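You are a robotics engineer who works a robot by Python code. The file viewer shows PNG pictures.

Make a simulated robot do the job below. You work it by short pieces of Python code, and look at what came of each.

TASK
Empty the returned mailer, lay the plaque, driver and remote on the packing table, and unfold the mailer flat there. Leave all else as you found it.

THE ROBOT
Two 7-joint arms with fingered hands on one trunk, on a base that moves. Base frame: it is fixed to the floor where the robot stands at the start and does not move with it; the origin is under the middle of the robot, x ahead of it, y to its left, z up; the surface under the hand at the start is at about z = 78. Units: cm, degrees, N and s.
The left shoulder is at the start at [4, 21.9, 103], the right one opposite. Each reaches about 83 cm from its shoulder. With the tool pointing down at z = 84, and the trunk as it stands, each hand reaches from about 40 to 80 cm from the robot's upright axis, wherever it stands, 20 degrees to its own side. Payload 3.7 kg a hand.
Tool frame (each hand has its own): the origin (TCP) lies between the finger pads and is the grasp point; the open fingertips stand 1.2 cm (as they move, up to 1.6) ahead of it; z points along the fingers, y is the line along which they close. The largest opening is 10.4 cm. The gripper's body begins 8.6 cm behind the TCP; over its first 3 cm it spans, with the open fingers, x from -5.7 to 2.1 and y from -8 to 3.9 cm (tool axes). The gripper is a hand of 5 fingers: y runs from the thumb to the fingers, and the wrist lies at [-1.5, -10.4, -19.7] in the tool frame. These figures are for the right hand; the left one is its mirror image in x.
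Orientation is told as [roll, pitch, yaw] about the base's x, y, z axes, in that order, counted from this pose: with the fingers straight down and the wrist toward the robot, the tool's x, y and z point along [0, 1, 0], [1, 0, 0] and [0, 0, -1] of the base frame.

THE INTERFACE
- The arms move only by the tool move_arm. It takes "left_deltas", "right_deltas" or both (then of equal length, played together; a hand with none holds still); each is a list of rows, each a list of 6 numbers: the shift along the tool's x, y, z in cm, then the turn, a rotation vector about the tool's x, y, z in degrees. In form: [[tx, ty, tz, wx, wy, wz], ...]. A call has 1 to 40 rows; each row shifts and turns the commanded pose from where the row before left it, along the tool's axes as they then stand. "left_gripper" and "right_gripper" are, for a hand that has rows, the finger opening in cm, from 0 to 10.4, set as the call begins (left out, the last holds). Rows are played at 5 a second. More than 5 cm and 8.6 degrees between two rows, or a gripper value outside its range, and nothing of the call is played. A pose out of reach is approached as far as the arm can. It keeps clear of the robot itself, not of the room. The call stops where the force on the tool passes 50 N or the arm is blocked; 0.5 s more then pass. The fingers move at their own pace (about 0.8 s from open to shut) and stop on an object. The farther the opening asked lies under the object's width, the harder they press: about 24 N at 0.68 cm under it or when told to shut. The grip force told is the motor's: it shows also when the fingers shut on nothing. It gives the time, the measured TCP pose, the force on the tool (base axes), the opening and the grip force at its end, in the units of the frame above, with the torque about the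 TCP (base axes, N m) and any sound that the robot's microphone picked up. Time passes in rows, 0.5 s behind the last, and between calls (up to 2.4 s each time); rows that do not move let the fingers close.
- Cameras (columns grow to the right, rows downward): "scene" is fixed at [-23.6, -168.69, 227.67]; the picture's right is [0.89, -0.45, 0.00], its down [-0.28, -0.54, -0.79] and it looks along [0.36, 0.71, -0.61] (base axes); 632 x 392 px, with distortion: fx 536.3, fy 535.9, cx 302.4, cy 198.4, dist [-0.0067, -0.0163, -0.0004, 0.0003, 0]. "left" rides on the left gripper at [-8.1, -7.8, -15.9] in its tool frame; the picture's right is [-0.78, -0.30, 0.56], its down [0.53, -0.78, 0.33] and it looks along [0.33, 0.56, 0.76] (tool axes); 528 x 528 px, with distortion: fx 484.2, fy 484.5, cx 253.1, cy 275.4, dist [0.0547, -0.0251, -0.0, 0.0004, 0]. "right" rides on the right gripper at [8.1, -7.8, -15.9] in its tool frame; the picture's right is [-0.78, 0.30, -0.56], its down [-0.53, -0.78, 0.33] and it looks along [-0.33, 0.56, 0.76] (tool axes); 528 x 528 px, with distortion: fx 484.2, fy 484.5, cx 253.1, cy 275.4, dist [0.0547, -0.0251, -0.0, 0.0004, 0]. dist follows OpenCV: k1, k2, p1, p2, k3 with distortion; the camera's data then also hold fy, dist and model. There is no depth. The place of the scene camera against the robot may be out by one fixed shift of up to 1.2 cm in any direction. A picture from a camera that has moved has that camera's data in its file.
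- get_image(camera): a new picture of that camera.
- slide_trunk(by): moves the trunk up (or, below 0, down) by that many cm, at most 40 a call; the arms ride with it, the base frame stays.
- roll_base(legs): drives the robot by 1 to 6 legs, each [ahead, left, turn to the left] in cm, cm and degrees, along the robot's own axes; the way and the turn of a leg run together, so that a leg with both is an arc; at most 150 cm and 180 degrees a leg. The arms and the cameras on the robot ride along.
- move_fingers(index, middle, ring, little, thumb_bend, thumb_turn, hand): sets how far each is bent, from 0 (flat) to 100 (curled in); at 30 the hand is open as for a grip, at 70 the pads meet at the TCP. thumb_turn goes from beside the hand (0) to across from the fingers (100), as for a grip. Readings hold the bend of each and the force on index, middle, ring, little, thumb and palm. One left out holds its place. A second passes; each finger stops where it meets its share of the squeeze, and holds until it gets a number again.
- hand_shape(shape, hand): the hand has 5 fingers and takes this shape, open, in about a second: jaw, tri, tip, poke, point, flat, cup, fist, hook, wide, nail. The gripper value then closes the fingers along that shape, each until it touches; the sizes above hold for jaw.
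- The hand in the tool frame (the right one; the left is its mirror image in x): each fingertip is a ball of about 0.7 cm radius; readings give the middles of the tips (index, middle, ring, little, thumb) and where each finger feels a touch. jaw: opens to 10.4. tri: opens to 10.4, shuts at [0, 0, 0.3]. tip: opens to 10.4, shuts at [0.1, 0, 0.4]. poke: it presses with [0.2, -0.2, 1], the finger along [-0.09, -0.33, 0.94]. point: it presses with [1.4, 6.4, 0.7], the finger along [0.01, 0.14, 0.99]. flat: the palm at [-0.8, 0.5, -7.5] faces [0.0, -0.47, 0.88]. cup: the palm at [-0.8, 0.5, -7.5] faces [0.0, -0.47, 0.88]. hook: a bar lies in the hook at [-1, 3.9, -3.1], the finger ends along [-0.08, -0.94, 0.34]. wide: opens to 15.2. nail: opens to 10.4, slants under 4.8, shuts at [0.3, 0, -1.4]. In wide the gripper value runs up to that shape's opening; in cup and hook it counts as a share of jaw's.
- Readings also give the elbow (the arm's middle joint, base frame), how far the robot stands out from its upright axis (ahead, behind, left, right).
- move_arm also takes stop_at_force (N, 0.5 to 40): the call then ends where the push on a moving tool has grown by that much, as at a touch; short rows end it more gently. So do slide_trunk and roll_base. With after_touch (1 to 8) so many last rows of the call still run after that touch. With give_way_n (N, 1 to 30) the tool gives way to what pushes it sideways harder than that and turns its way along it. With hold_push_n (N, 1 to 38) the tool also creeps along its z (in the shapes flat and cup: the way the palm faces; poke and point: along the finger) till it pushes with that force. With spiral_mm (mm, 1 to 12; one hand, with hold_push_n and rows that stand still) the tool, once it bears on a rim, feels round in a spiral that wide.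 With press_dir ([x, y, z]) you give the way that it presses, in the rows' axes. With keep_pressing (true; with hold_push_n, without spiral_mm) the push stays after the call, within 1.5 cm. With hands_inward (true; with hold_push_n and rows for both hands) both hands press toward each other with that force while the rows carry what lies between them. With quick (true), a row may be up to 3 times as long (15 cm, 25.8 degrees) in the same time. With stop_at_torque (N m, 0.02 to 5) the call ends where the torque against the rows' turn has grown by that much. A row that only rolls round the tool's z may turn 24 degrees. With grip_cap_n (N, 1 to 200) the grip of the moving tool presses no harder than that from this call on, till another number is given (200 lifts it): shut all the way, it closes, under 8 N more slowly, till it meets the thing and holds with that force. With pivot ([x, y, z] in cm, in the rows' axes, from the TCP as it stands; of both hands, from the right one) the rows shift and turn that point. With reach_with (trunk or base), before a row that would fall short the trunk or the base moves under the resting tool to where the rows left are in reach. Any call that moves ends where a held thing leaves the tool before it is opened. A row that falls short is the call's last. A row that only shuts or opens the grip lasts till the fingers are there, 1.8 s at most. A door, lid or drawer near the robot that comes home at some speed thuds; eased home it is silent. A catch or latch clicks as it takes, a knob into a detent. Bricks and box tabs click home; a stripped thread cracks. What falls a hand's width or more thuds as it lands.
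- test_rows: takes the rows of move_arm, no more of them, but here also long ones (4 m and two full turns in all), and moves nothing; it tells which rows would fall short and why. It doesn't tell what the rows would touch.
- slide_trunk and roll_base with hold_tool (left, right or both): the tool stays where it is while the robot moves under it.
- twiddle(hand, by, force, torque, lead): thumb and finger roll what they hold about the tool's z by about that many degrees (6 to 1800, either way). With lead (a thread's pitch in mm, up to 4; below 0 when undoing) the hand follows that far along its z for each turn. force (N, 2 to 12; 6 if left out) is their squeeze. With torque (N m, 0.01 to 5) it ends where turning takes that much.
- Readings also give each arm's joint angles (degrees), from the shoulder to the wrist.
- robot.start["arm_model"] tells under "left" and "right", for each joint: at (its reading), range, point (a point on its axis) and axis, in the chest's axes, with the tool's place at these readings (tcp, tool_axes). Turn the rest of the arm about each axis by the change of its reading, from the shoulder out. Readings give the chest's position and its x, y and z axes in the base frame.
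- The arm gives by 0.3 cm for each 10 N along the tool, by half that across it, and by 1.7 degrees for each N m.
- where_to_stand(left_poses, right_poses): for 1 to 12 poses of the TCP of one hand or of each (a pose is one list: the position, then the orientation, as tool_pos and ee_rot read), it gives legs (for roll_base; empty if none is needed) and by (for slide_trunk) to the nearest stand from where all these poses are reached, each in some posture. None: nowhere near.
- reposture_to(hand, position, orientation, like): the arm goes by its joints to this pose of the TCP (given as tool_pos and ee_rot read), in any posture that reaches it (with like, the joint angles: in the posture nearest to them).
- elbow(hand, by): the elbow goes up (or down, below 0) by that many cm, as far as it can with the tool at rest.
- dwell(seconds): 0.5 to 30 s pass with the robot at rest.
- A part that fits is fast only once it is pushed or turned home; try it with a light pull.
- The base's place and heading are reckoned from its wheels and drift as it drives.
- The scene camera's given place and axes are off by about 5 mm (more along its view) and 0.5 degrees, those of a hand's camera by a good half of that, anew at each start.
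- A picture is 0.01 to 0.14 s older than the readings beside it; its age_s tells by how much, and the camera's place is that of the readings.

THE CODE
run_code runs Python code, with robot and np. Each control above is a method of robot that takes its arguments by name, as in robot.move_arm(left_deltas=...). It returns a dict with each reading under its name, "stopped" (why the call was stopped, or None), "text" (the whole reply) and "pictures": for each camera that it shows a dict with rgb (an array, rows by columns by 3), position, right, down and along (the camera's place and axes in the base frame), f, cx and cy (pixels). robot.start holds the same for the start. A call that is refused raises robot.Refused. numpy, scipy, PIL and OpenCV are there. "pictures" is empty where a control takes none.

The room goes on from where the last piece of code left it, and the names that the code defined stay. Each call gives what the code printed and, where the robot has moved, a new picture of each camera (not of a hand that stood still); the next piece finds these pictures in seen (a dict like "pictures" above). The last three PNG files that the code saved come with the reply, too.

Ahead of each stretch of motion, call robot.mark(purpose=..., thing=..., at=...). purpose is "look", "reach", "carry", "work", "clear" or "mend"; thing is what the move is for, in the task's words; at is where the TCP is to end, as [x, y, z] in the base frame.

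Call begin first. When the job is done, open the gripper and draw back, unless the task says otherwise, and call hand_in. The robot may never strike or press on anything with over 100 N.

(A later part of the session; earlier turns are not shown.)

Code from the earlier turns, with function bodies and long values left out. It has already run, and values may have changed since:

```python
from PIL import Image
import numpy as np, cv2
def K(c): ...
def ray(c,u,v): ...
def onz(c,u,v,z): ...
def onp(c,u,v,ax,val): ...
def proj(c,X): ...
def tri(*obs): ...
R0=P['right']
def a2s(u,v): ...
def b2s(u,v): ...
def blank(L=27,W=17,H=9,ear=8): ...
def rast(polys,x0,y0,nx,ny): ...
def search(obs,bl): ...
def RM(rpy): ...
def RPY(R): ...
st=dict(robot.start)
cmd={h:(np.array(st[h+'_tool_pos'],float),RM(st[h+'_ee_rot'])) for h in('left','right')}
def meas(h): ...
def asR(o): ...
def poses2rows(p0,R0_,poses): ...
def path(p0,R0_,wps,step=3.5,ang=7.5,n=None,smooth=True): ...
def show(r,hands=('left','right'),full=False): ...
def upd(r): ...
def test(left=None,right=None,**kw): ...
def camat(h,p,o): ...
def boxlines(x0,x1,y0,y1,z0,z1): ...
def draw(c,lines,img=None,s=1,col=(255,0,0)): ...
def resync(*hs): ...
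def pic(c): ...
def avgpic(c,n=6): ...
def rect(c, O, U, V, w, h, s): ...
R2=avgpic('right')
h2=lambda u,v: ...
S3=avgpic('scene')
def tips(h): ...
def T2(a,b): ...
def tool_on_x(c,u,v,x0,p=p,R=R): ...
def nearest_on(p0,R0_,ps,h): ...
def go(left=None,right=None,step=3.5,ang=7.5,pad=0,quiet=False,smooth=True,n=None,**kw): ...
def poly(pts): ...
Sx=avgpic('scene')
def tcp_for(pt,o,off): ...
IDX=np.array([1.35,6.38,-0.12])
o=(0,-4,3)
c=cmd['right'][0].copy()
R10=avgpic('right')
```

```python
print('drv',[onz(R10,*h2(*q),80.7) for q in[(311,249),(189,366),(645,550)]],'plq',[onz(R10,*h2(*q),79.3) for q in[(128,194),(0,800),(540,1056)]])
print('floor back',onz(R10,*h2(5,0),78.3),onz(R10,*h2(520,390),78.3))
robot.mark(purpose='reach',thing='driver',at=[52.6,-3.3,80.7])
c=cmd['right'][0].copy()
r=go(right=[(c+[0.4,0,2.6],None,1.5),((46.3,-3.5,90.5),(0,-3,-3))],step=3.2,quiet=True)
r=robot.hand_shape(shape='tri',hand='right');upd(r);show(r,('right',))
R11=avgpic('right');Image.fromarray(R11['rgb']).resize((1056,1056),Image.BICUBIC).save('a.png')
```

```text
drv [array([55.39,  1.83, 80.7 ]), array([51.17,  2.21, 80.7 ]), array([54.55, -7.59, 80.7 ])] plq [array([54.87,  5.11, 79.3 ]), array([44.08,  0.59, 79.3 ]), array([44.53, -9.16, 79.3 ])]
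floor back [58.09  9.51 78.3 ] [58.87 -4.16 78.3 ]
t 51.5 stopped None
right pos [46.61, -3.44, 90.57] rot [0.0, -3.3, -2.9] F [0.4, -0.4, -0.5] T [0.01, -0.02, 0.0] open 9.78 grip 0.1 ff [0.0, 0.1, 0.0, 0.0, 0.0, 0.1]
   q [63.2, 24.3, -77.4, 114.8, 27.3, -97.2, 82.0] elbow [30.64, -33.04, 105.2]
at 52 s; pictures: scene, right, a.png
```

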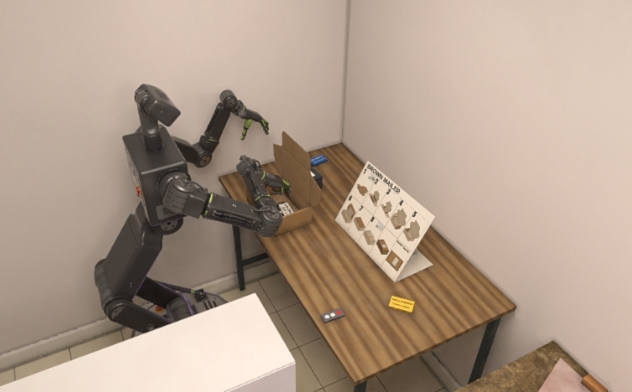

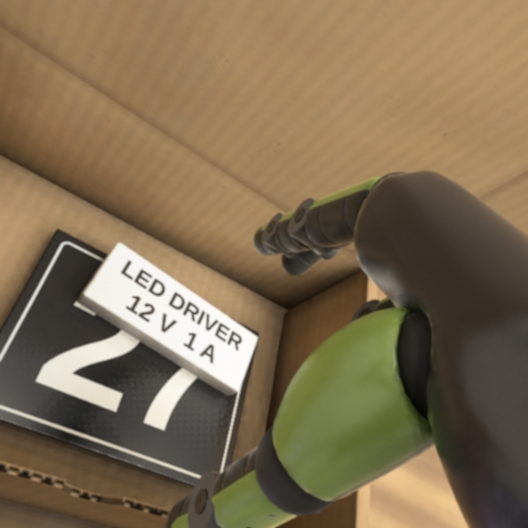

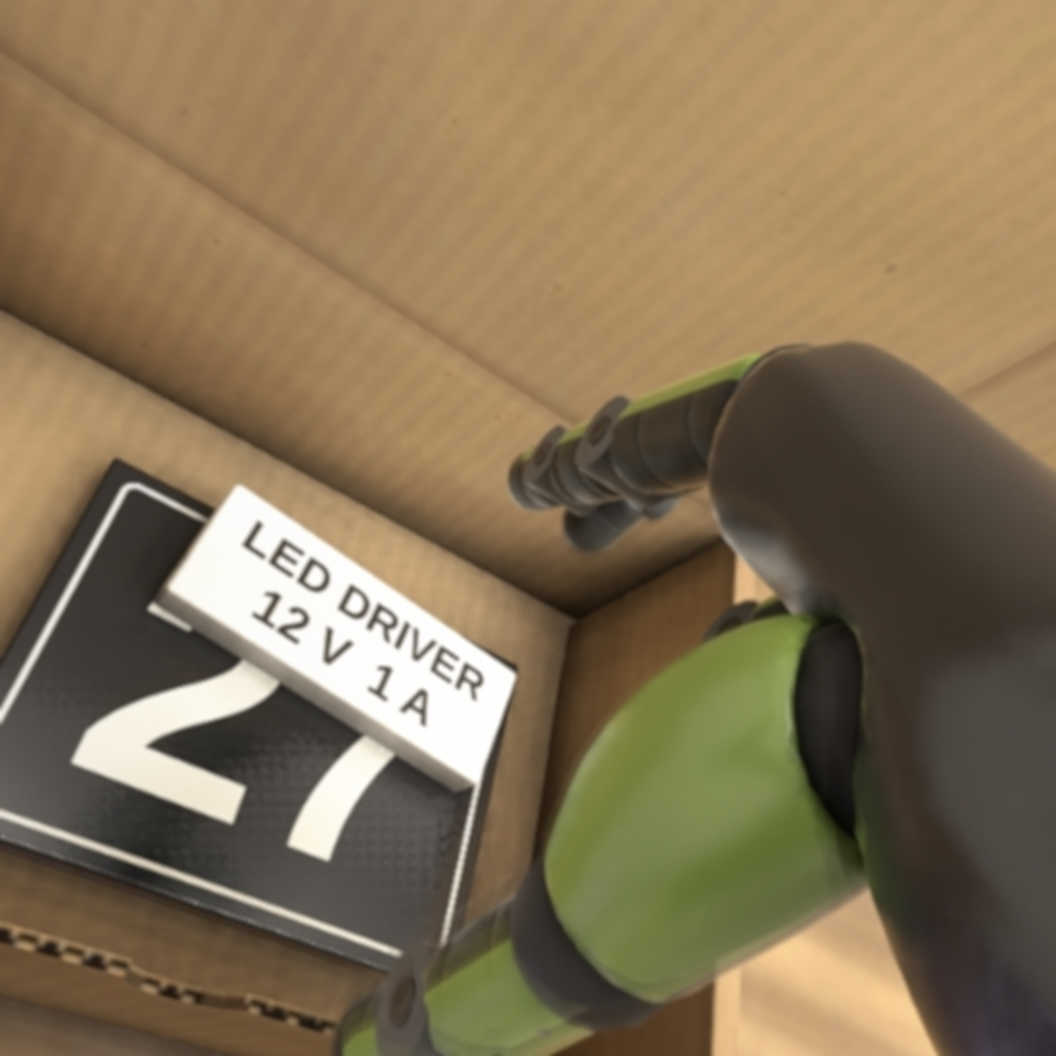

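```python
D=[onz(R11,*h2(*q),80.7) for q in[(238,485),(517,671),(473,785),(166,587)]];print(D,np.mean(D,0))
dc=np.mean(D,0)
r=go(right=[((49,-3.5,89),(0,-2,-5),1.6),((dc[0]-0.3,dc[1],84.5),(0,-1,-5),2),((dc[0]-0.3,dc[1],81.6),None,2)],right_gripper=5.5,quiet=True)
r=go(right=[((dc[0]-0.3,dc[1],80.45),None)],step=0.3,stop_at_force=2.5)
print(tips('right'))
R12=avgpic('right');Image.fromarray(R12['rgb']).resize((1056,1056),Image.BICUBIC).save('a.png')
```

```text
[array([55.14,  1.81, 80.7 ]), array([54.32, -9.15, 80.7 ]), array([49.91, -8.63, 80.7 ]), array([51.04,  2.26, 80.7 ])] [52.6  -3.43 80.7 ]
t 54.8 stopped None
right pos [52.56, -3.22, 80.6] rot [0.2, -1.3, -5.0] F [0.2, 0.1, 1.0] T [0.04, 0.06, 0.0] open 5.45 grip 0.1 ff [0.0, 0.0, 0.1, 0.0, 0.9, 0.0]
   q [57.5, 20.2, -80.7, 92.8, 21.9, -79.9, 79.6] elbow [29.94, -31.05, 101.73]
    right_touch: [-, -, -, -, [0.37, -3.95, 1.23]] | right joints allow a turn about the tool's z of: [100.0, -140.0]
[[56.   -2.58 80.28]
 [55.99 -4.42 80.21]
 [51.44 -5.62 86.24]
 [51.28 -6.86 86.77]
 [48.94 -2.89 80.23]]
at 55 s; pictures: scene, right, a.png
```

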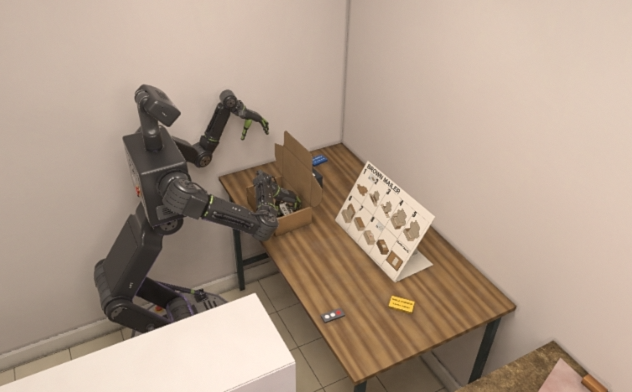

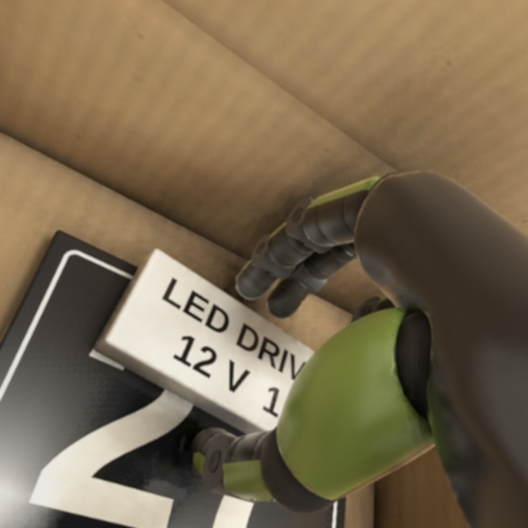

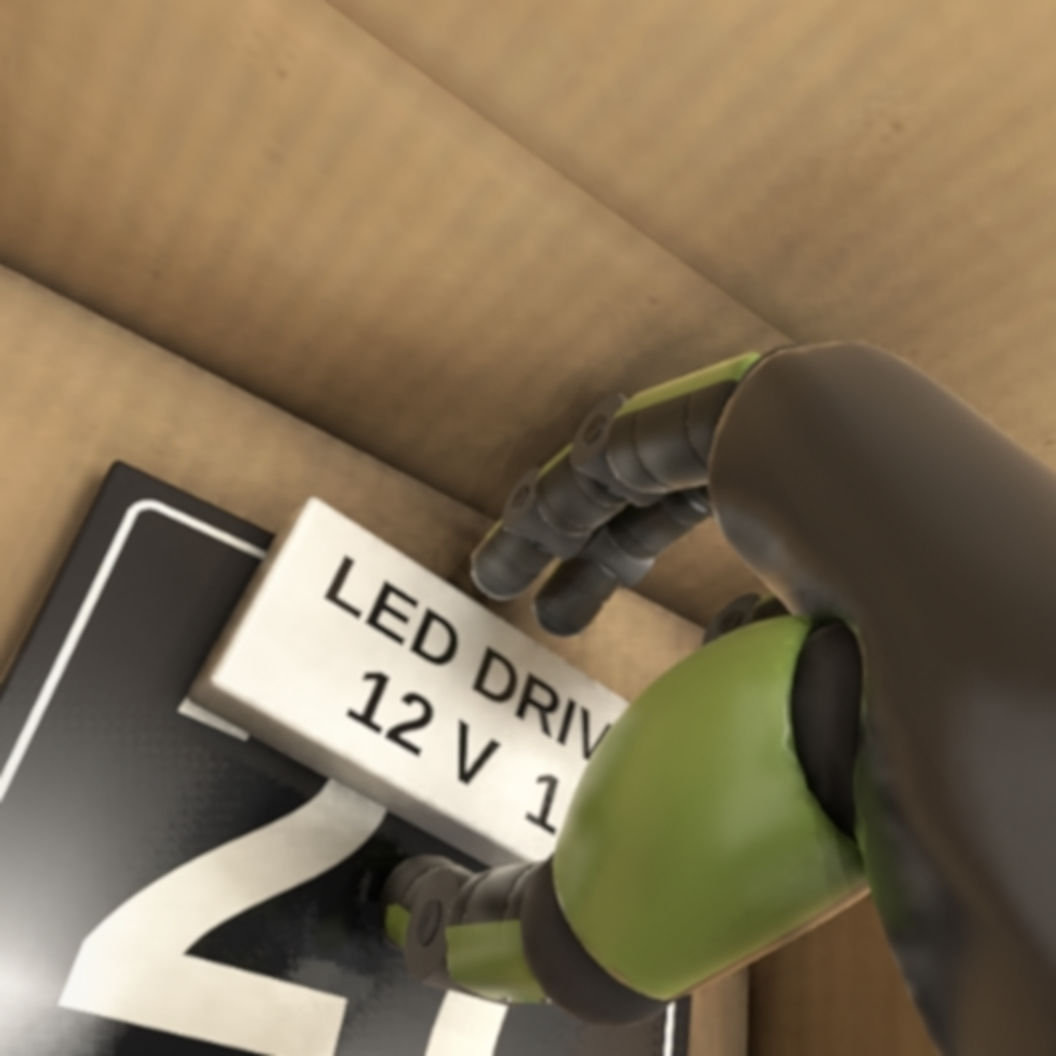

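```python
c=cmd['right'][0].copy()
r=go(right=[(c+[0,0,0.15],None)],right_gripper=0,grip_cap_n=12,pad=4)
robot.mark(purpose='carry',thing='driver',at=[56,-63,79.2])
r=go(right=[(c+[-0.6,0,3],None,1.0),((49,-4,92.5),(0,0,-8),3)])
R12=avgpic('right');Image.fromarray(R12['rgb']).resize((1056,1056),Image.BICUBIC).save('a.png')
test(right=[((47.5,-20,92.5),(0,0,-20)),((55.7,-63,83),(0,0,-60)),((55.7,-63,79),None)],step=4.5)
```

```text
t 56.3 stopped None
right pos [52.56, -3.28, 80.58] rot [0.2, -1.4, -5.0] F [0.0, -0.8, -0.4] T [0.0, 0.03, 0.06] open 3.79 grip 11.6 ff [5.7, 5.2, 0.0, 0.1, 10.9, 0.0]
   q [57.5, 20.2, -80.7, 93.0, 21.9, -80.0, 79.6] elbow [29.94, -31.05, 101.73]
    right_touch: [[0.98, 2.01, 0.39], [-0.8, 1.99, 0.32], -, -, [-0.03, -2.19, 0.25]] | right joints allow a turn about the tool's z of: [110.0, -140.0]
t 58.1 stopped None
right pos [49.04, -3.92, 92.31] rot [0.3, -0.4, -7.8] F [-0.2, -0.5, -0.7] T [0.01, -0.02, 0.02] open 3.62 grip 11.7 ff [6.3, 5.1, 0.1, 0.1, 11.2, 0.1]
   q [66.1, 22.4, -73.7, 108.7, 32.7, -99.1, 81.4] elbow [31.61, -32.49, 106.64]
    right_touch: [[1.01, 2.03, 0.36], [-0.97, 2.0, 0.46], -, -, [-0.02, -2.28, 0.32]] | right joints allow a turn about the tool's z of: [100.0, -230.0]
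15 rows: every row is in reach
right fingertips at the last pose, as now bent (base frame): [[57.8, -64.6, 78.4], [56.2, -65.5, 78.4], [53.4, -63.8, 85.4], [52.3, -64.4, 85.9], [54.4, -60.6, 78.5]]
at 58 s; pictures: scene, right, a.png
```

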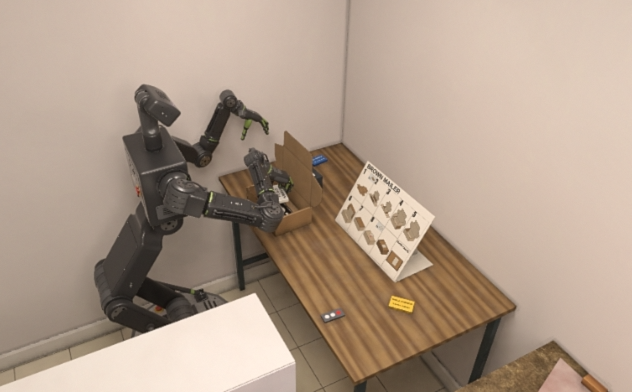

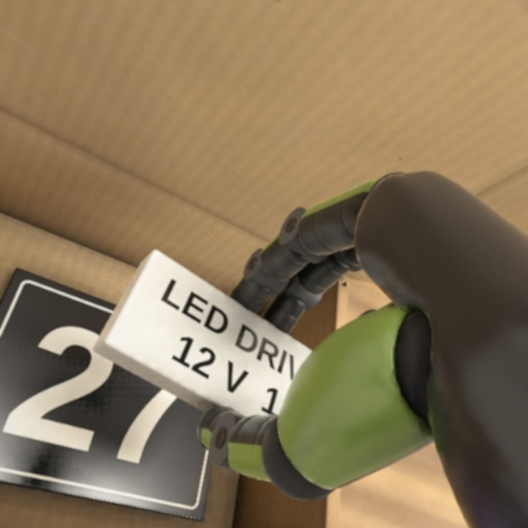

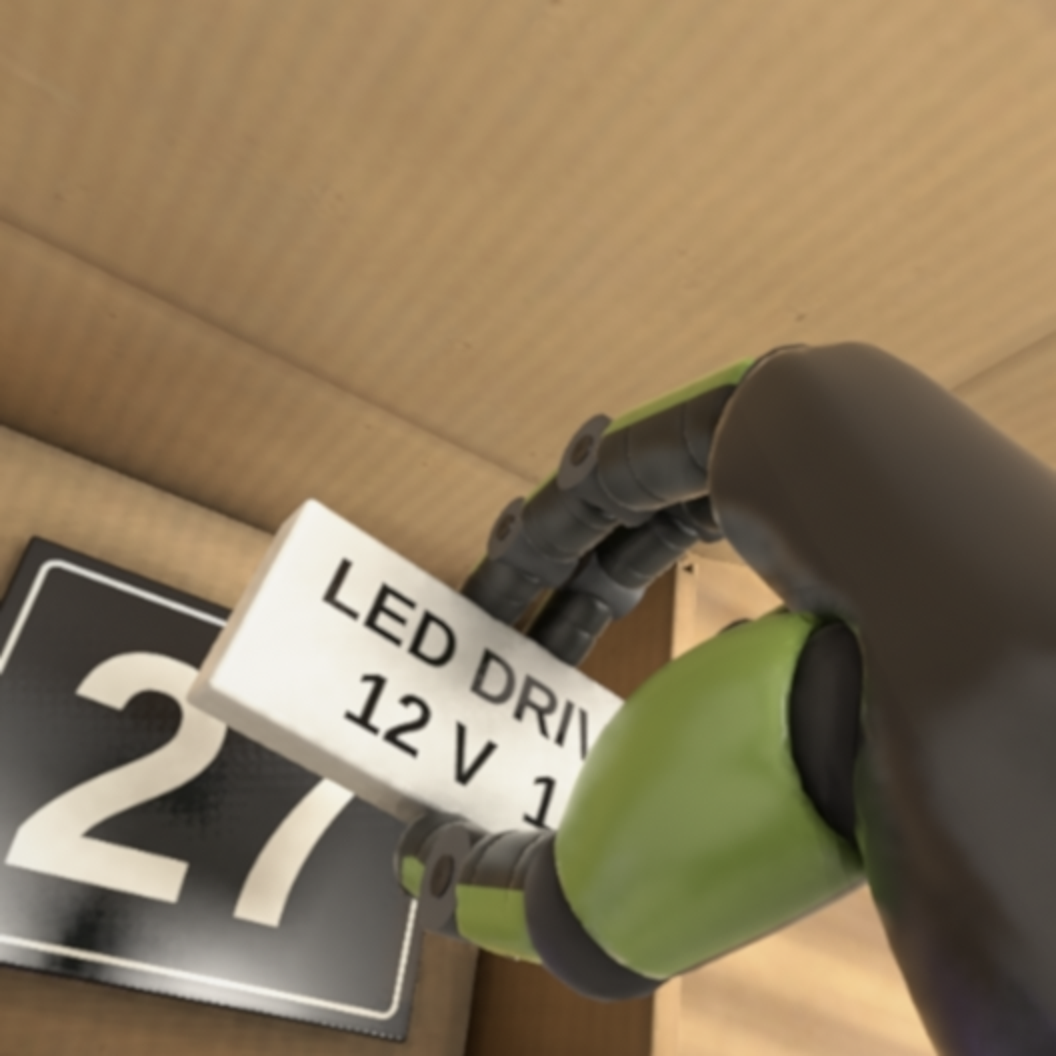

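```python
r=go(right=[((47.5,-20,92.5),(0,-1,-20)),((55,-60,85),(0,-1,-57)),((55.7,-63,80.6),(0,-1,-60),2.5)],step=4.3,quiet=True)
r=go(right=[((55.7,-63,78.7),None)],step=0.35,stop_at_force=3)
```

```text
t 64.2 stopped stopped in row 6 (right hand): the force on the tool changed by as much as was asked; the commanded pose now lies on the row's line, as far along as the tool got
right pos [55.66, -63.01, 79.31] rot [0.1, -0.9, -60.2] F [-0.2, -0.4, 0.2] T [-0.06, -0.02, -0.03] open 3.6 grip 12.1 ff [6.2, 5.6, 0.0, 0.1, 11.6, 0.0]
   q [56.2, 52.3, -62.1, 42.1, 42.1, -52.4, 62.6] elbow [21.93, -45.88, 106.96]
    right_touch: [[0.92, 1.94, 0.38], [-0.93, 1.96, 0.41], -, -, [0.04, -2.19, 0.29]] | right joints allow a turn about the tool's z of: [30.0, -30.0] | stopped in row 6 (right hand): the force on the tool changed by as much as was asked; the commanded pose now lies on the row's line, as far along as the tool got
at 64 s; pictures: scene, right
```

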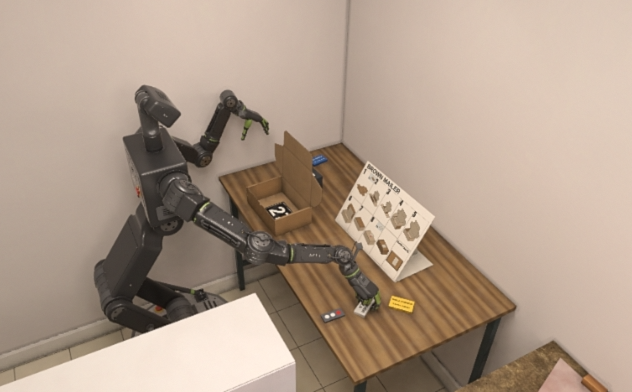

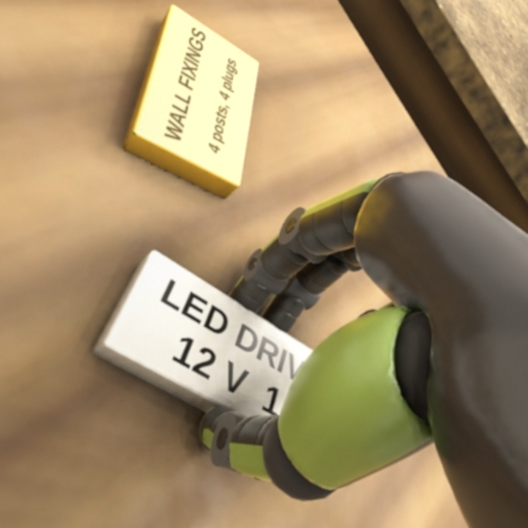

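```python
robot.mark(purpose='clear',thing='driver',at=[51,-52,89])
c=cmd['right'][0].copy()
r=go(right=[(c+[0,0,0.05],None)],right_gripper=5.6,pad=2,quiet=True)
r=go(right=[(c+[-0.3,0.3,3.5],None,2),((49,-50,89),(0,0,-48))],step=4,quiet=True)
robot.mark(purpose='reach',thing='plaque',at=[50,-2.5,79.3])
r=robot.hand_shape(shape='wide',hand='right');upd(r);print(r['right_fingertips'])
r=go(right=[((47.5,-24,92),(0,0,-15)),((49.5,-2.5,91),(0,0,3))],step=4.5,right_gripper=12.0,grip_cap_n=200)
print(r['right_fingertips'])
R13=avgpic('right');Image.fromarray(R13['rgb']).resize((1056,1056),Image.BICUBIC).save('a.png')
```

```text
[[0.65, 8.11, -1.39], [-1.07, 7.99, -1.16], [-2.77, 7.53, -1.19], [-4.66, 6.85, -2.78], [-0.21, -8.24, -1.31]]
t 71.9 stopped None
right pos [49.69, -2.29, 91.39] rot [0.2, -0.2, 2.7] F [0.3, -0.1, 0.1] T [0.01, -0.03, -0.04] open 12.08 grip 0.1 ff [0.0, 0.1, 0.0, 0.1, 0.1, 0.0]
   q [64.5, 22.4, -72.7, 106.8, 33.1, -91.6, 71.2] elbow [31.48, -32.31, 105.39]
    right joints allow a turn about the tool's z of: [120.0, -210.0]
[[0.6, 6.58, -0.23], [-1.1, 6.71, -0.12], [-2.64, 6.8, -0.44], [-4.35, 6.47, -2.43], [0.03, -6.66, -0.27]]
at 72 s; pictures: scene, right, a.png
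```

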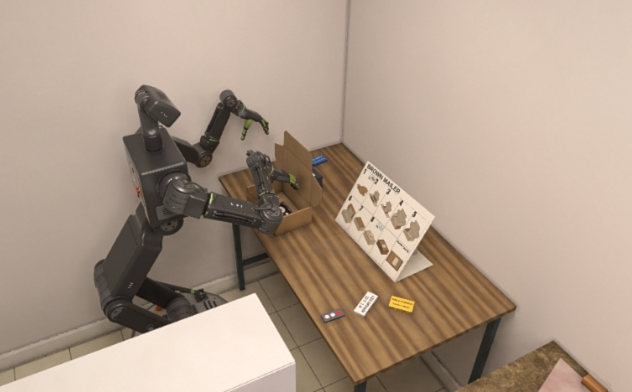

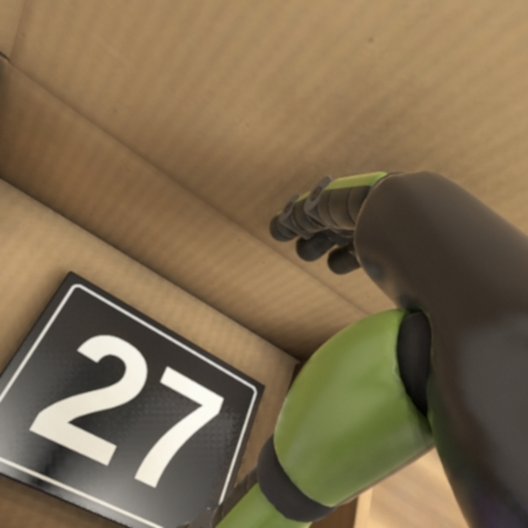

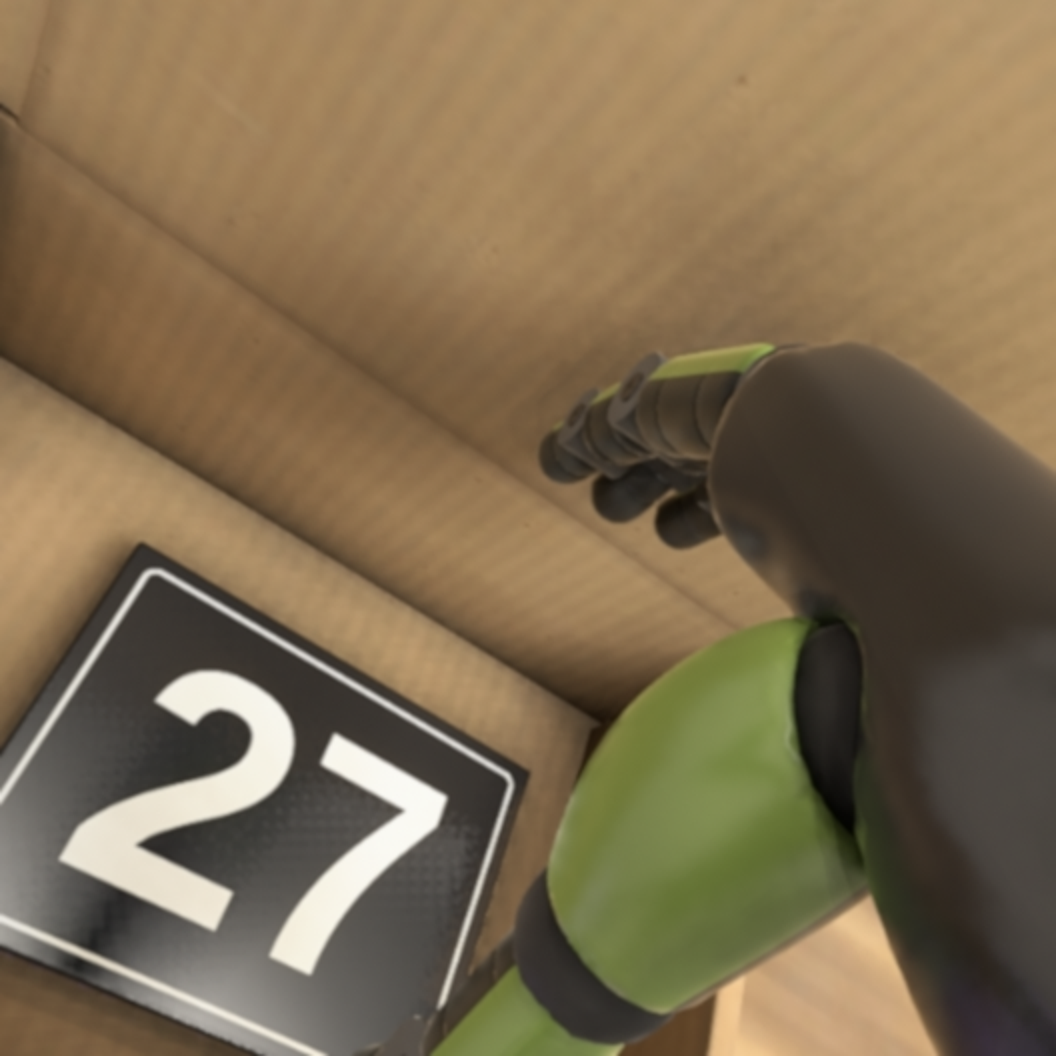

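```python
print('plq',[onz(R13,*h2(*q),79.3) for q in[(142,543),(529,772),(0,942),(265,1056)]])
print('floor back',onz(R13,*h2(0,353),78.3),onz(R13,*h2(600,722),78.3),'rim',onz(R13,*h2(18,122),87),onz(R13,*h2(735,630),87))
print('R12 plq',[onz(R12,*h2(*q),79.3) for q in[(33,537),(405,1038),(0,960)]], onz(R12,*h2(0,420),78.3))
print(tips('right'))
```

```text
plq [array([54.6 ,  4.89, 79.3 ]), array([ 55.3 , -10.05,  79.3 ]), array([43.89,  2.03, 79.3 ]), array([44.16, -5.4 , 79.3 ])]
floor back [57.79 11.36 78.3 ] [ 59.26 -12.8   78.3 ] rim [58.19 12.64 87.  ] [ 59.58 -11.09  87.  ]
R12 plq [array([54.76,  4.92, 79.3 ]), array([ 44.65, -10.53,  79.3 ]), array([44.12,  1.08, 79.3 ])] [58.29  7.22 78.3 ]
[[56.23 -1.38 91.65]
 [56.44 -3.07 91.53]
 [56.61 -4.61 91.84]
 [56.35 -6.34 93.83]
 [43.04 -2.57 91.64]]
at 72 s; pictures: none, as the robot has not moved
```

```python
r=go(right=[((49.5,-2.6,88.5),(0,0,3)),((49.5,-2.6,80.6),None)],step=1.3,stop_at_force=4)
R14=avgpic('right')
if not r['stopped']:
    r=go(right=[((49.5,-2.6,78.4),None)],step=0.3,stop_at_force=3)
print(tips('right'))
R15=avgpic('right');Image.fromarray(np.hstack([R14['rgb'],R15['rgb']])).resize((1584,792),Image.BICUBIC).save('a.png')
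```

```text
t 76.5 stopped None
right pos [49.63, -2.49, 80.65] rot [0.2, -0.1, 2.6] F [-0.1, 0.6, -0.1] T [0.0, -0.02, 0.02] open 12.08 grip 0.2 ff [0.0, 0.1, 0.1, 0.0, 0.1, 0.0]
   q [54.7, 22.5, -78.9, 99.2, 22.1, -79.3, 73.5] elbow [28.73, -32.24, 100.91]
    right joints allow a turn about the tool's z of: [130.0, -160.0]
t 78.8 stopped stopped in row 8 (right hand): the force on the tool changed by as much as was asked; the commanded pose now lies on the row's line, as far along as the tool got
right pos [49.67, -2.62, 78.9] rot [0.4, -0.4, 2.7] F [-1.0, 0.3, 1.1] T [-0.02, -0.1, -0.01] open 12.09 grip 0.1 ff [0.0, 1.1, 0.0, 0.0, 0.0, 0.0]
   q [53.9, 22.2, -80.6, 97.1, 20.6, -76.7, 74.5] elbow [28.81, -32.22, 100.45]
    right_touch: [-, [-1.03, 6.96, 0.65], -, -, -] | right joints allow a turn about the tool's z of: [120.0, -150.0] | stopped in row 8 (right hand): the force on the tool changed by as much as was asked; the commanded pose now lies on the row's line, as far along as the tool got
[[56.21 -1.71 79.18]
 [56.42 -3.4  79.06]
 [56.58 -4.94 79.37]
 [56.32 -6.68 81.34]
 [43.01 -2.91 79.12]]
at 79 s; pictures: scene, right, a.png
```

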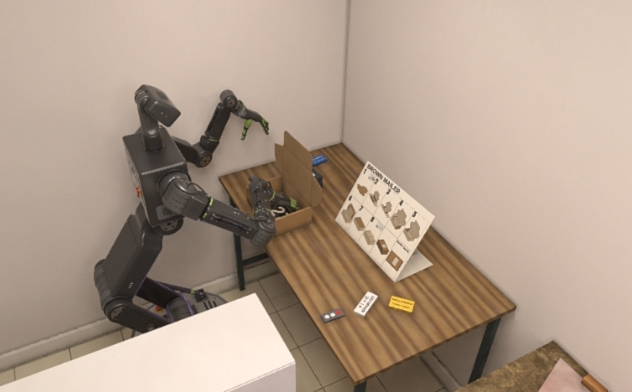

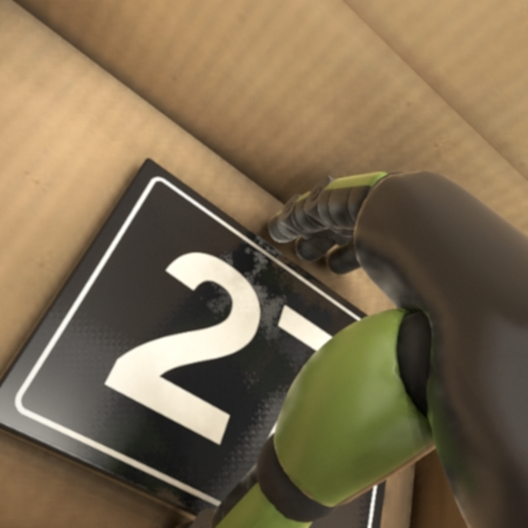

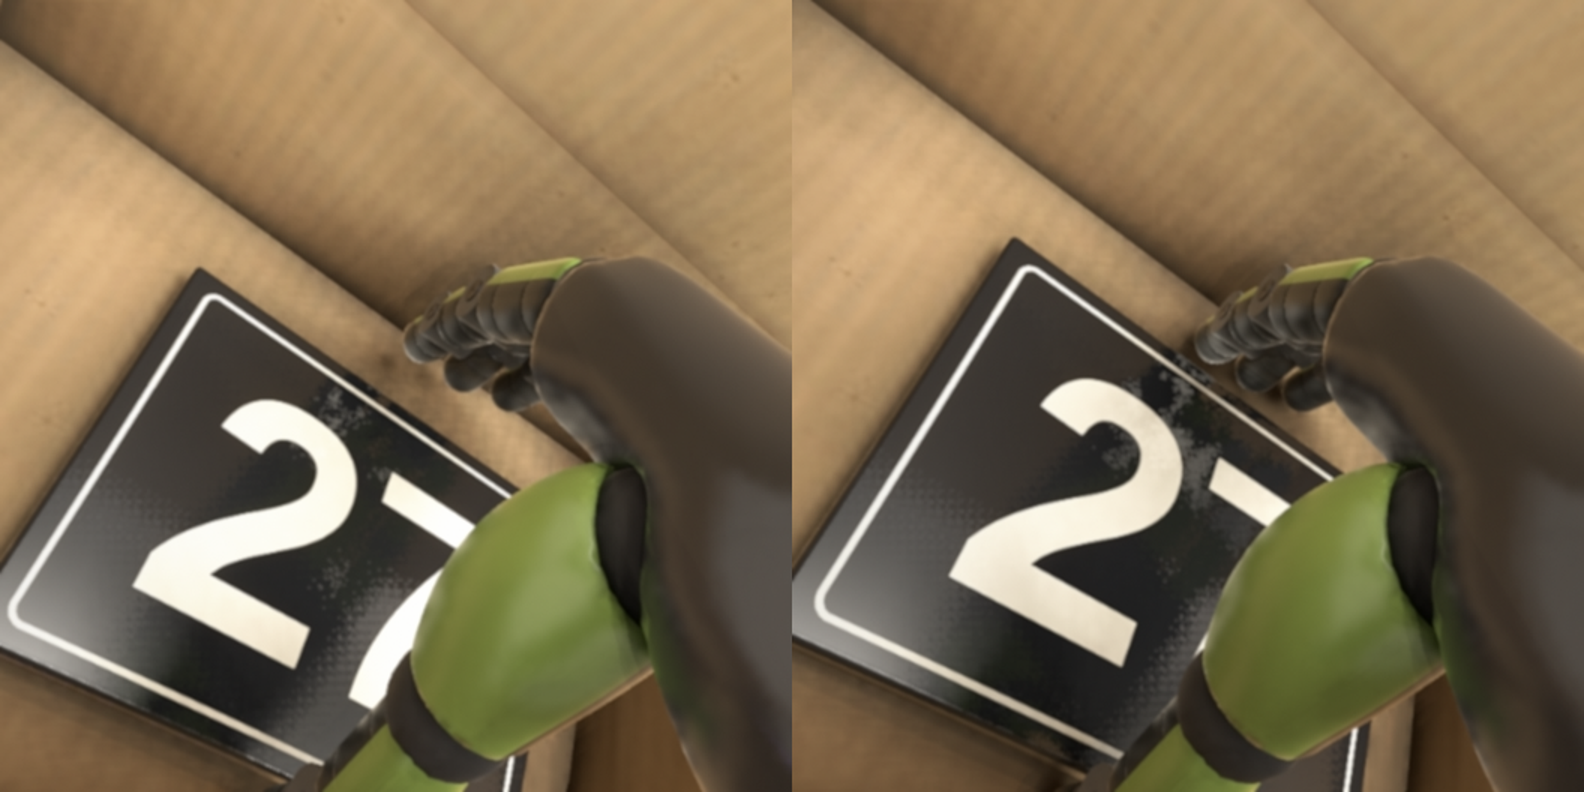

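```python
c0=cmd['right']
r=robot.move_arm(right_deltas=[[0]*6]*7,right_gripper=0,grip_cap_n=16,hold_push_n=3);upd(r);show(r,('right',));print(tips('right'))
cmd['right']=(np.array([c0[0][0],c0[0][1],st['right_tool_pos'][2]-0.1]),c0[1])
robot.mark(purpose='carry',thing='plaque',at=[45,-74.5,79])
r=go(right=[(cmd['right'][0]+[0.4,0,2.4],None)],step=0.6)
R15=avgpic('right');Image.fromarray(R15['rgb']).resize((1056,1056),Image.BICUBIC).save('a.png')
```

```text
t 81.0 stopped None
right pos [49.88, -2.5, 79.35] rot [0.3, -0.7, 2.8] F [1.1, 0.3, 2.4] T [-0.04, -0.17, 0.03] open 11.03 grip 16.2 ff [9.6, 4.5, 4.5, 0.0, 15.0, 0.0]
   q [54.2, 22.3, -80.4, 97.4, 20.7, -76.9, 74.4] elbow [28.58, -32.01, 100.49]
    right_touch: [[0.58, 5.41, 0.08], [-1.08, 6.03, 1.01], [-2.75, 5.35, 0.06], -, [0.15, -5.63, 0.05]] | right joints allow a turn about the tool's z of: [130.0, -150.0]
[[55.77 -1.61 79.11]
 [55.93 -3.28 79.12]
 [55.82 -4.98 79.37]
 [55.32 -6.53 81.15]
 [43.83 -2.68 79.27]]
t 82.5 stopped None
right pos [50.21, -2.53, 81.51] rot [0.3, -0.2, 2.7] F [-0.1, -1.0, -2.6] T [0.0, 0.01, -0.01] open 10.72 grip 15.8 ff [9.0, 1.9, 4.7, 0.0, 16.1, 0.1]
   q [55.9, 22.4, -78.7, 98.9, 23.4, -79.4, 73.0] elbow [28.85, -32.06, 101.23]
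    right_touch: [[0.65, 5.31, 0.15], [-1.1, 5.32, 0.35], [-2.88, 5.32, 0.09], -, [-0.01, -5.72, -0.02]] | right joints allow a turn about the tool's z of: [130.0, -150.0]
at 82 s; pictures: scene, right, a.png
```

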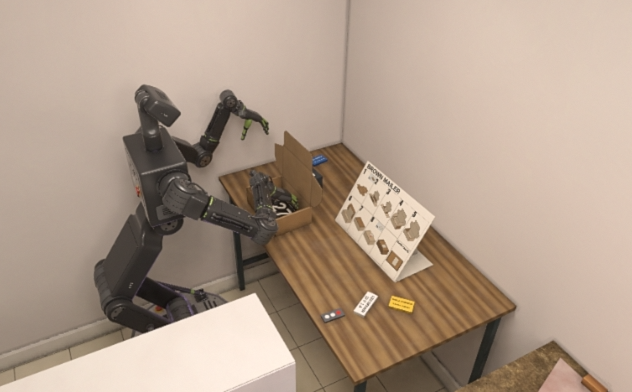

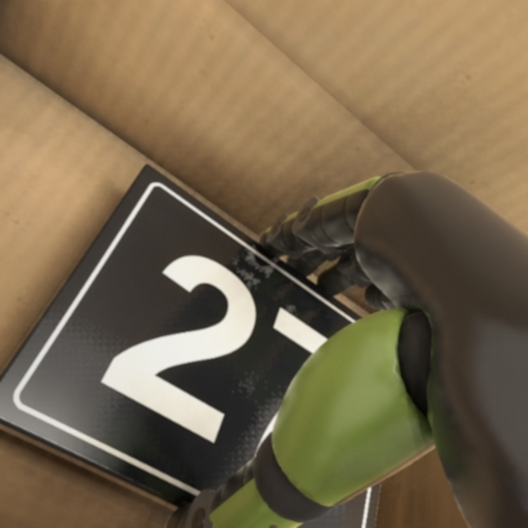

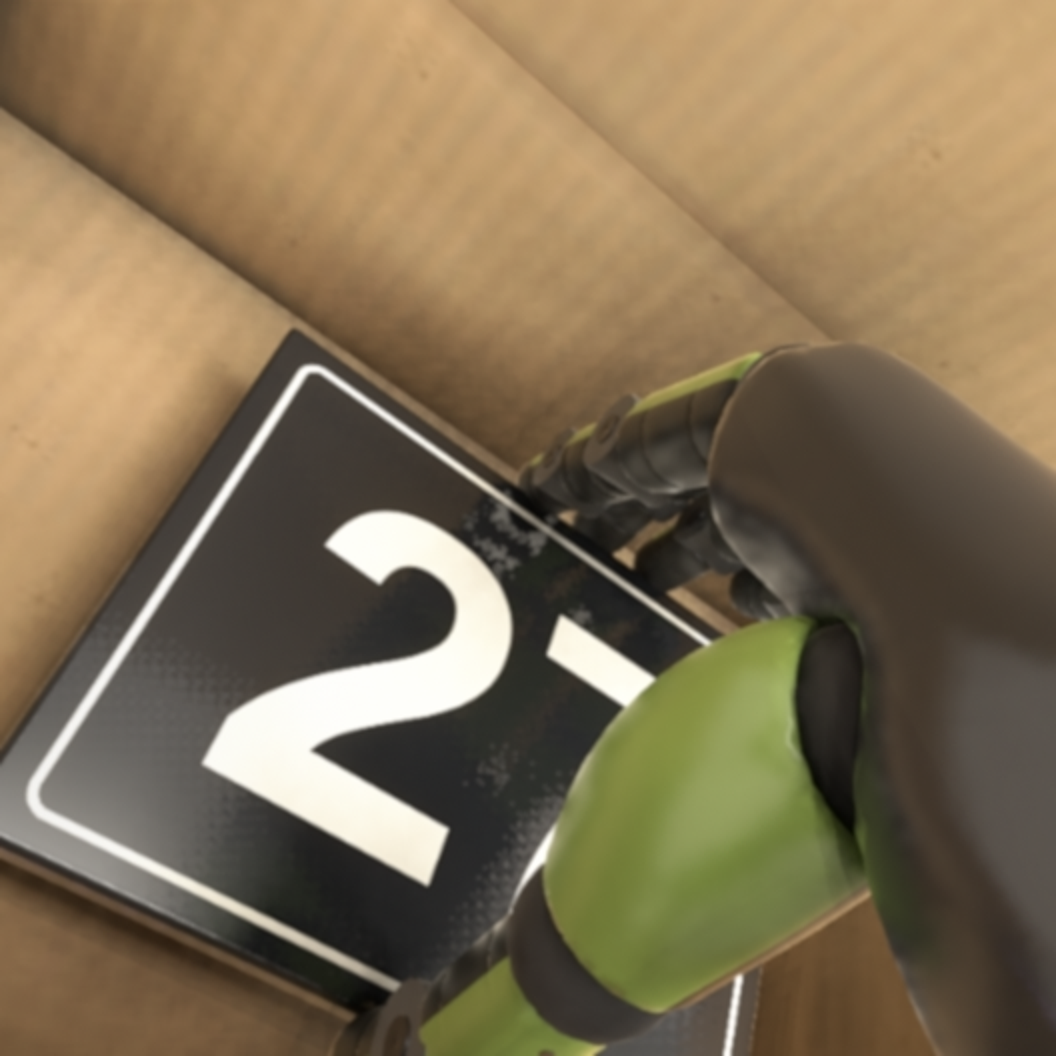

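```python
wp=[((50,-2.5,90.5),None,2),((48.5,-16,91),(0,0,-6),3),((47.5,-30,88),(0,0,-20),3.5),((45.3,-70,84),(0,0,-56),3.5),((45.3,-74.3,83.3),(0,0,-60),2),((45.3,-74.3,80.4),None,1.5)]
t=test(right=wp+[((45.3,-74.3,78.6),None)])
```

```text
30 rows: every row is in reach
right fingertips at the last pose, as now bent (base frame): [[48.8, -79.0, 78.0], [47.4, -79.9, 78.0], [45.8, -80.6, 78.3], [44.3, -81.0, 80.0], [42.3, -68.9, 78.3]]
at 82 s; pictures: scene
```

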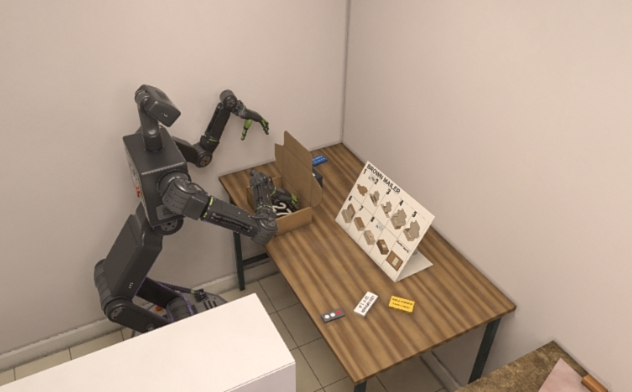

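```python
r=go(right=wp)
if not r['stopped']:
    r=go(right=[((45.3,-74.3,78.4),None)],step=0.3,stop_at_force=3.5)
```

```text
t 88.9 stopped None
right pos [45.44, -74.53, 80.06] rot [0.4, -0.1, -59.9] F [0.0, -0.8, -1.7] T [0.02, -0.02, 0.01] open 10.58 grip 16.2 ff [10.0, 1.1, 2.6, 0.0, 15.0, 0.0]
   q [47.4, 65.2, -57.6, 38.4, 59.7, -41.7, 43.6] elbow [15.71, -49.97, 108.81]
    right_touch: [[0.66, 5.26, 0.45], [-0.94, 5.2, 0.4], [-2.77, 5.27, 0.25], -, [-0.06, -5.83, -0.01]] | right joints allow a turn about the tool's z of: [30.0, -20.0]
t 90.3 stopped stopped in row 5 (right hand): the force on the tool changed by as much as was asked; the commanded pose now lies on the row's line, as far along as the tool got
right pos [45.47, -74.53, 79.34] rot [0.4, -0.4, -59.8] F [-0.2, -0.7, -0.8] T [-0.06, -0.03, -0.01] open 10.57 grip 16.3 ff [10.5, 1.3, 2.3, 0.1, 14.3, 0.0]
   q [47.1, 64.2, -57.4, 36.9, 59.5, -40.7, 43.4] elbow [15.83, -49.65, 108.57]
    right_touch: [[0.58, 5.17, 0.36], [-1.01, 5.24, 0.45], [-2.78, 5.22, 0.47], -, [-0.02, -5.79, -0.03]] | right joints allow a turn about the tool's z of: [30.0, -10.0] | stopped in row 5 (right hand): the force on the tool changed by as much as was asked; the commanded pose now lies on the row's line, as far along as the tool got
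at 90 s; pictures: scene, right
```

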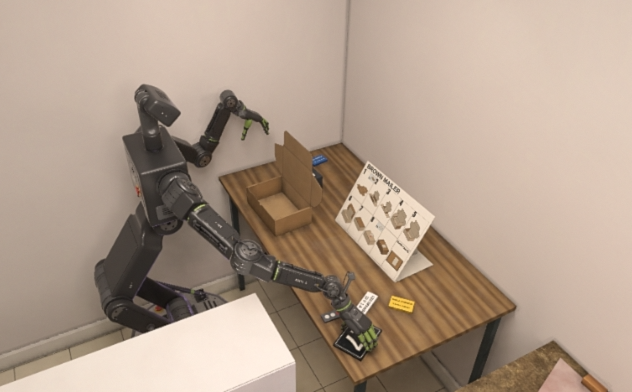

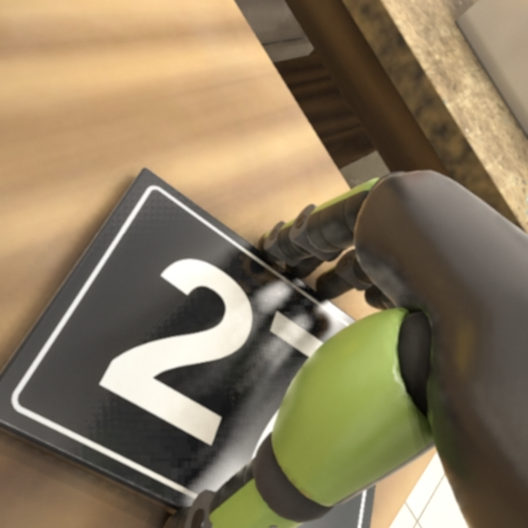

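```python
robot.mark(purpose='clear',thing='plaque',at=[44,-55,89])
c=cmd['right'][0].copy()
r=go(right=[(c+[0,0,-0.2],None)],quiet=True,stop_at_force=6)
c=cmd['right'][0].copy()
r=go(right=[(c,None)],right_gripper=12.4,pad=2,quiet=True)
r=go(right=[(c+[-0.2,0.2,3.5],None,2),((44,-55,89),(0,0,-42))],step=4,grip_cap_n=200)
S4=avgpic('scene',10)
Image.fromarray(S4['rgb']).crop((235,120,335,245)).resize((1000,1250),Image.BICUBIC).save('a.png')
Image.fromarray(S4['rgb']).crop((300,270,430,380)).resize((1040,880),Image.BICUBIC).save('b.png')
```

```text
t 95.6 stopped None
right pos [43.98, -55.03, 89.19] rot [0.3, -0.3, -41.9] F [0.4, -0.3, -0.8] T [0.0, 0.02, 0.03] open 12.43 grip 0.2 ff [0.0, 0.1, 0.0, 0.0, 0.1, 0.1]
   q [40.4, 87.4, -55.7, 100.5, 49.1, -57.2, 70.2] elbow [6.91, -53.47, 116.45]
    right joints allow a turn about the tool's z of: [140.0, -130.0]
at 96 s; pictures: scene, right, a.png, b.png
```

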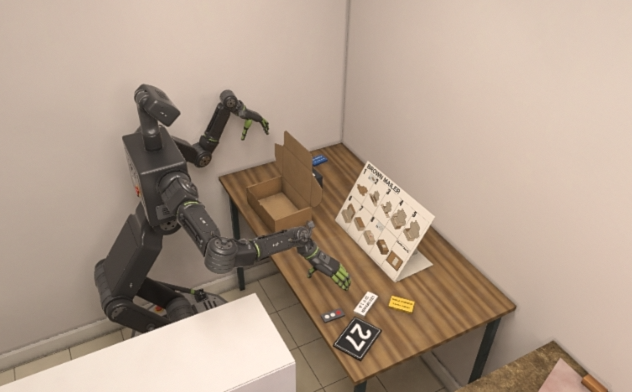

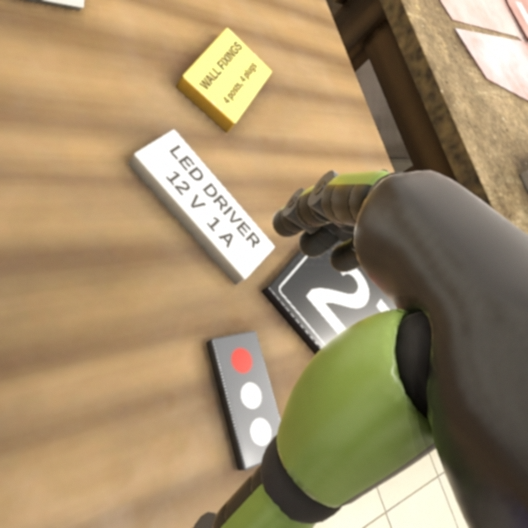

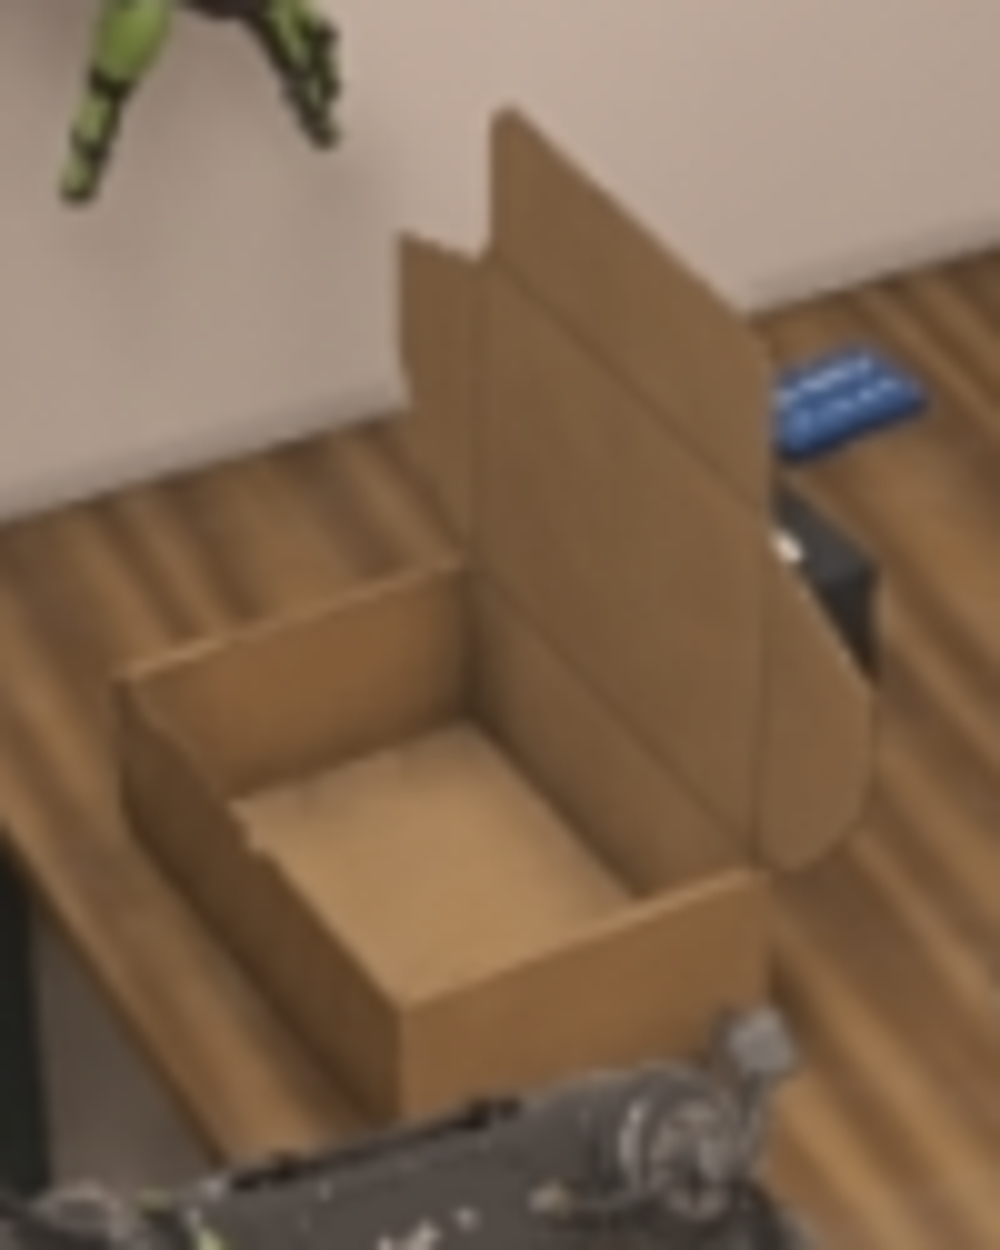

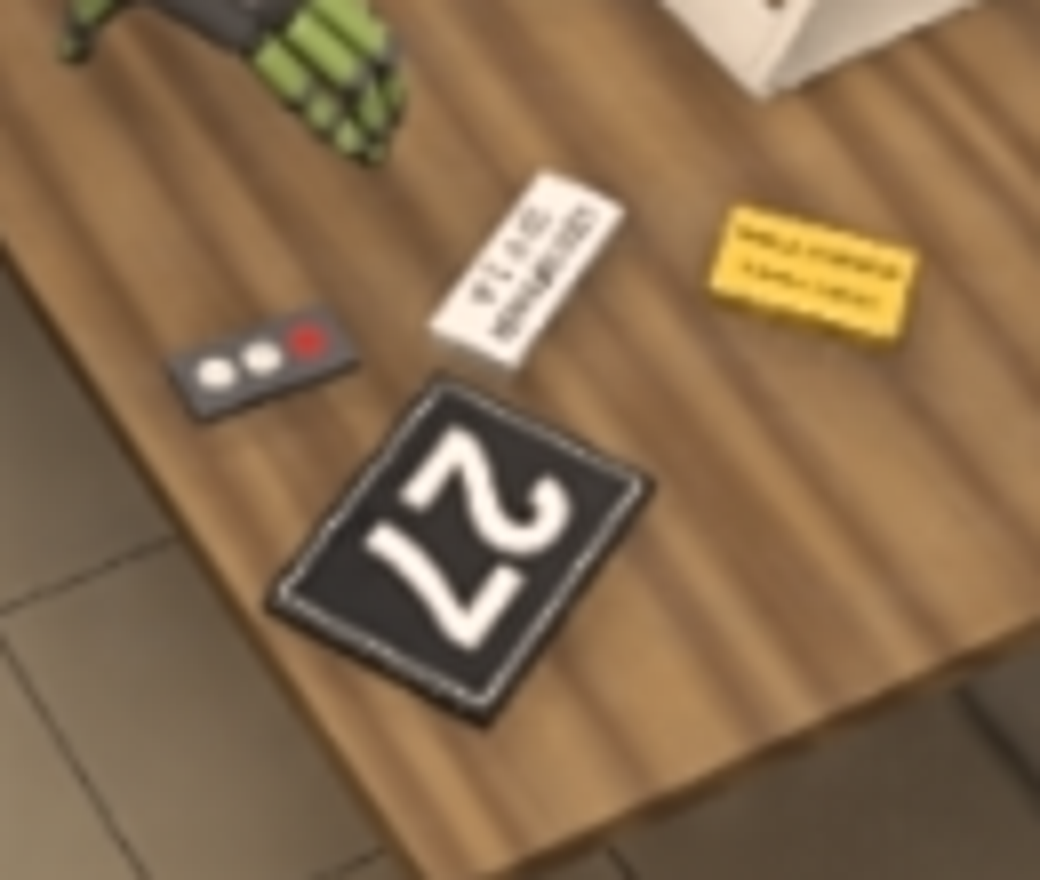

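```python
def enh(a,lo=1,hi=99):
    a=a.astype(float);l,h=np.percentile(a.mean(2),[lo,hi]);return np.clip((a-l*0.8)/(h*1.25-l*0.8)*255,0,255).astype(np.uint8)
Image.fromarray(enh(R2['rgb'][70:270,0:160])).resize((1120,1400),Image.BICUBIC).save('a.png')
Image.fromarray(enh(R11['rgb'][270:528,220:400])).resize((900,1290),Image.BICUBIC).save('b.png')
Image.fromarray(enh(R0['rgb'][70:200,100:230])).resize((1170,1170),Image.BICUBIC).save('c.png')
```

```text
at 96 s; pictures: a.png, b.png, c.png
```

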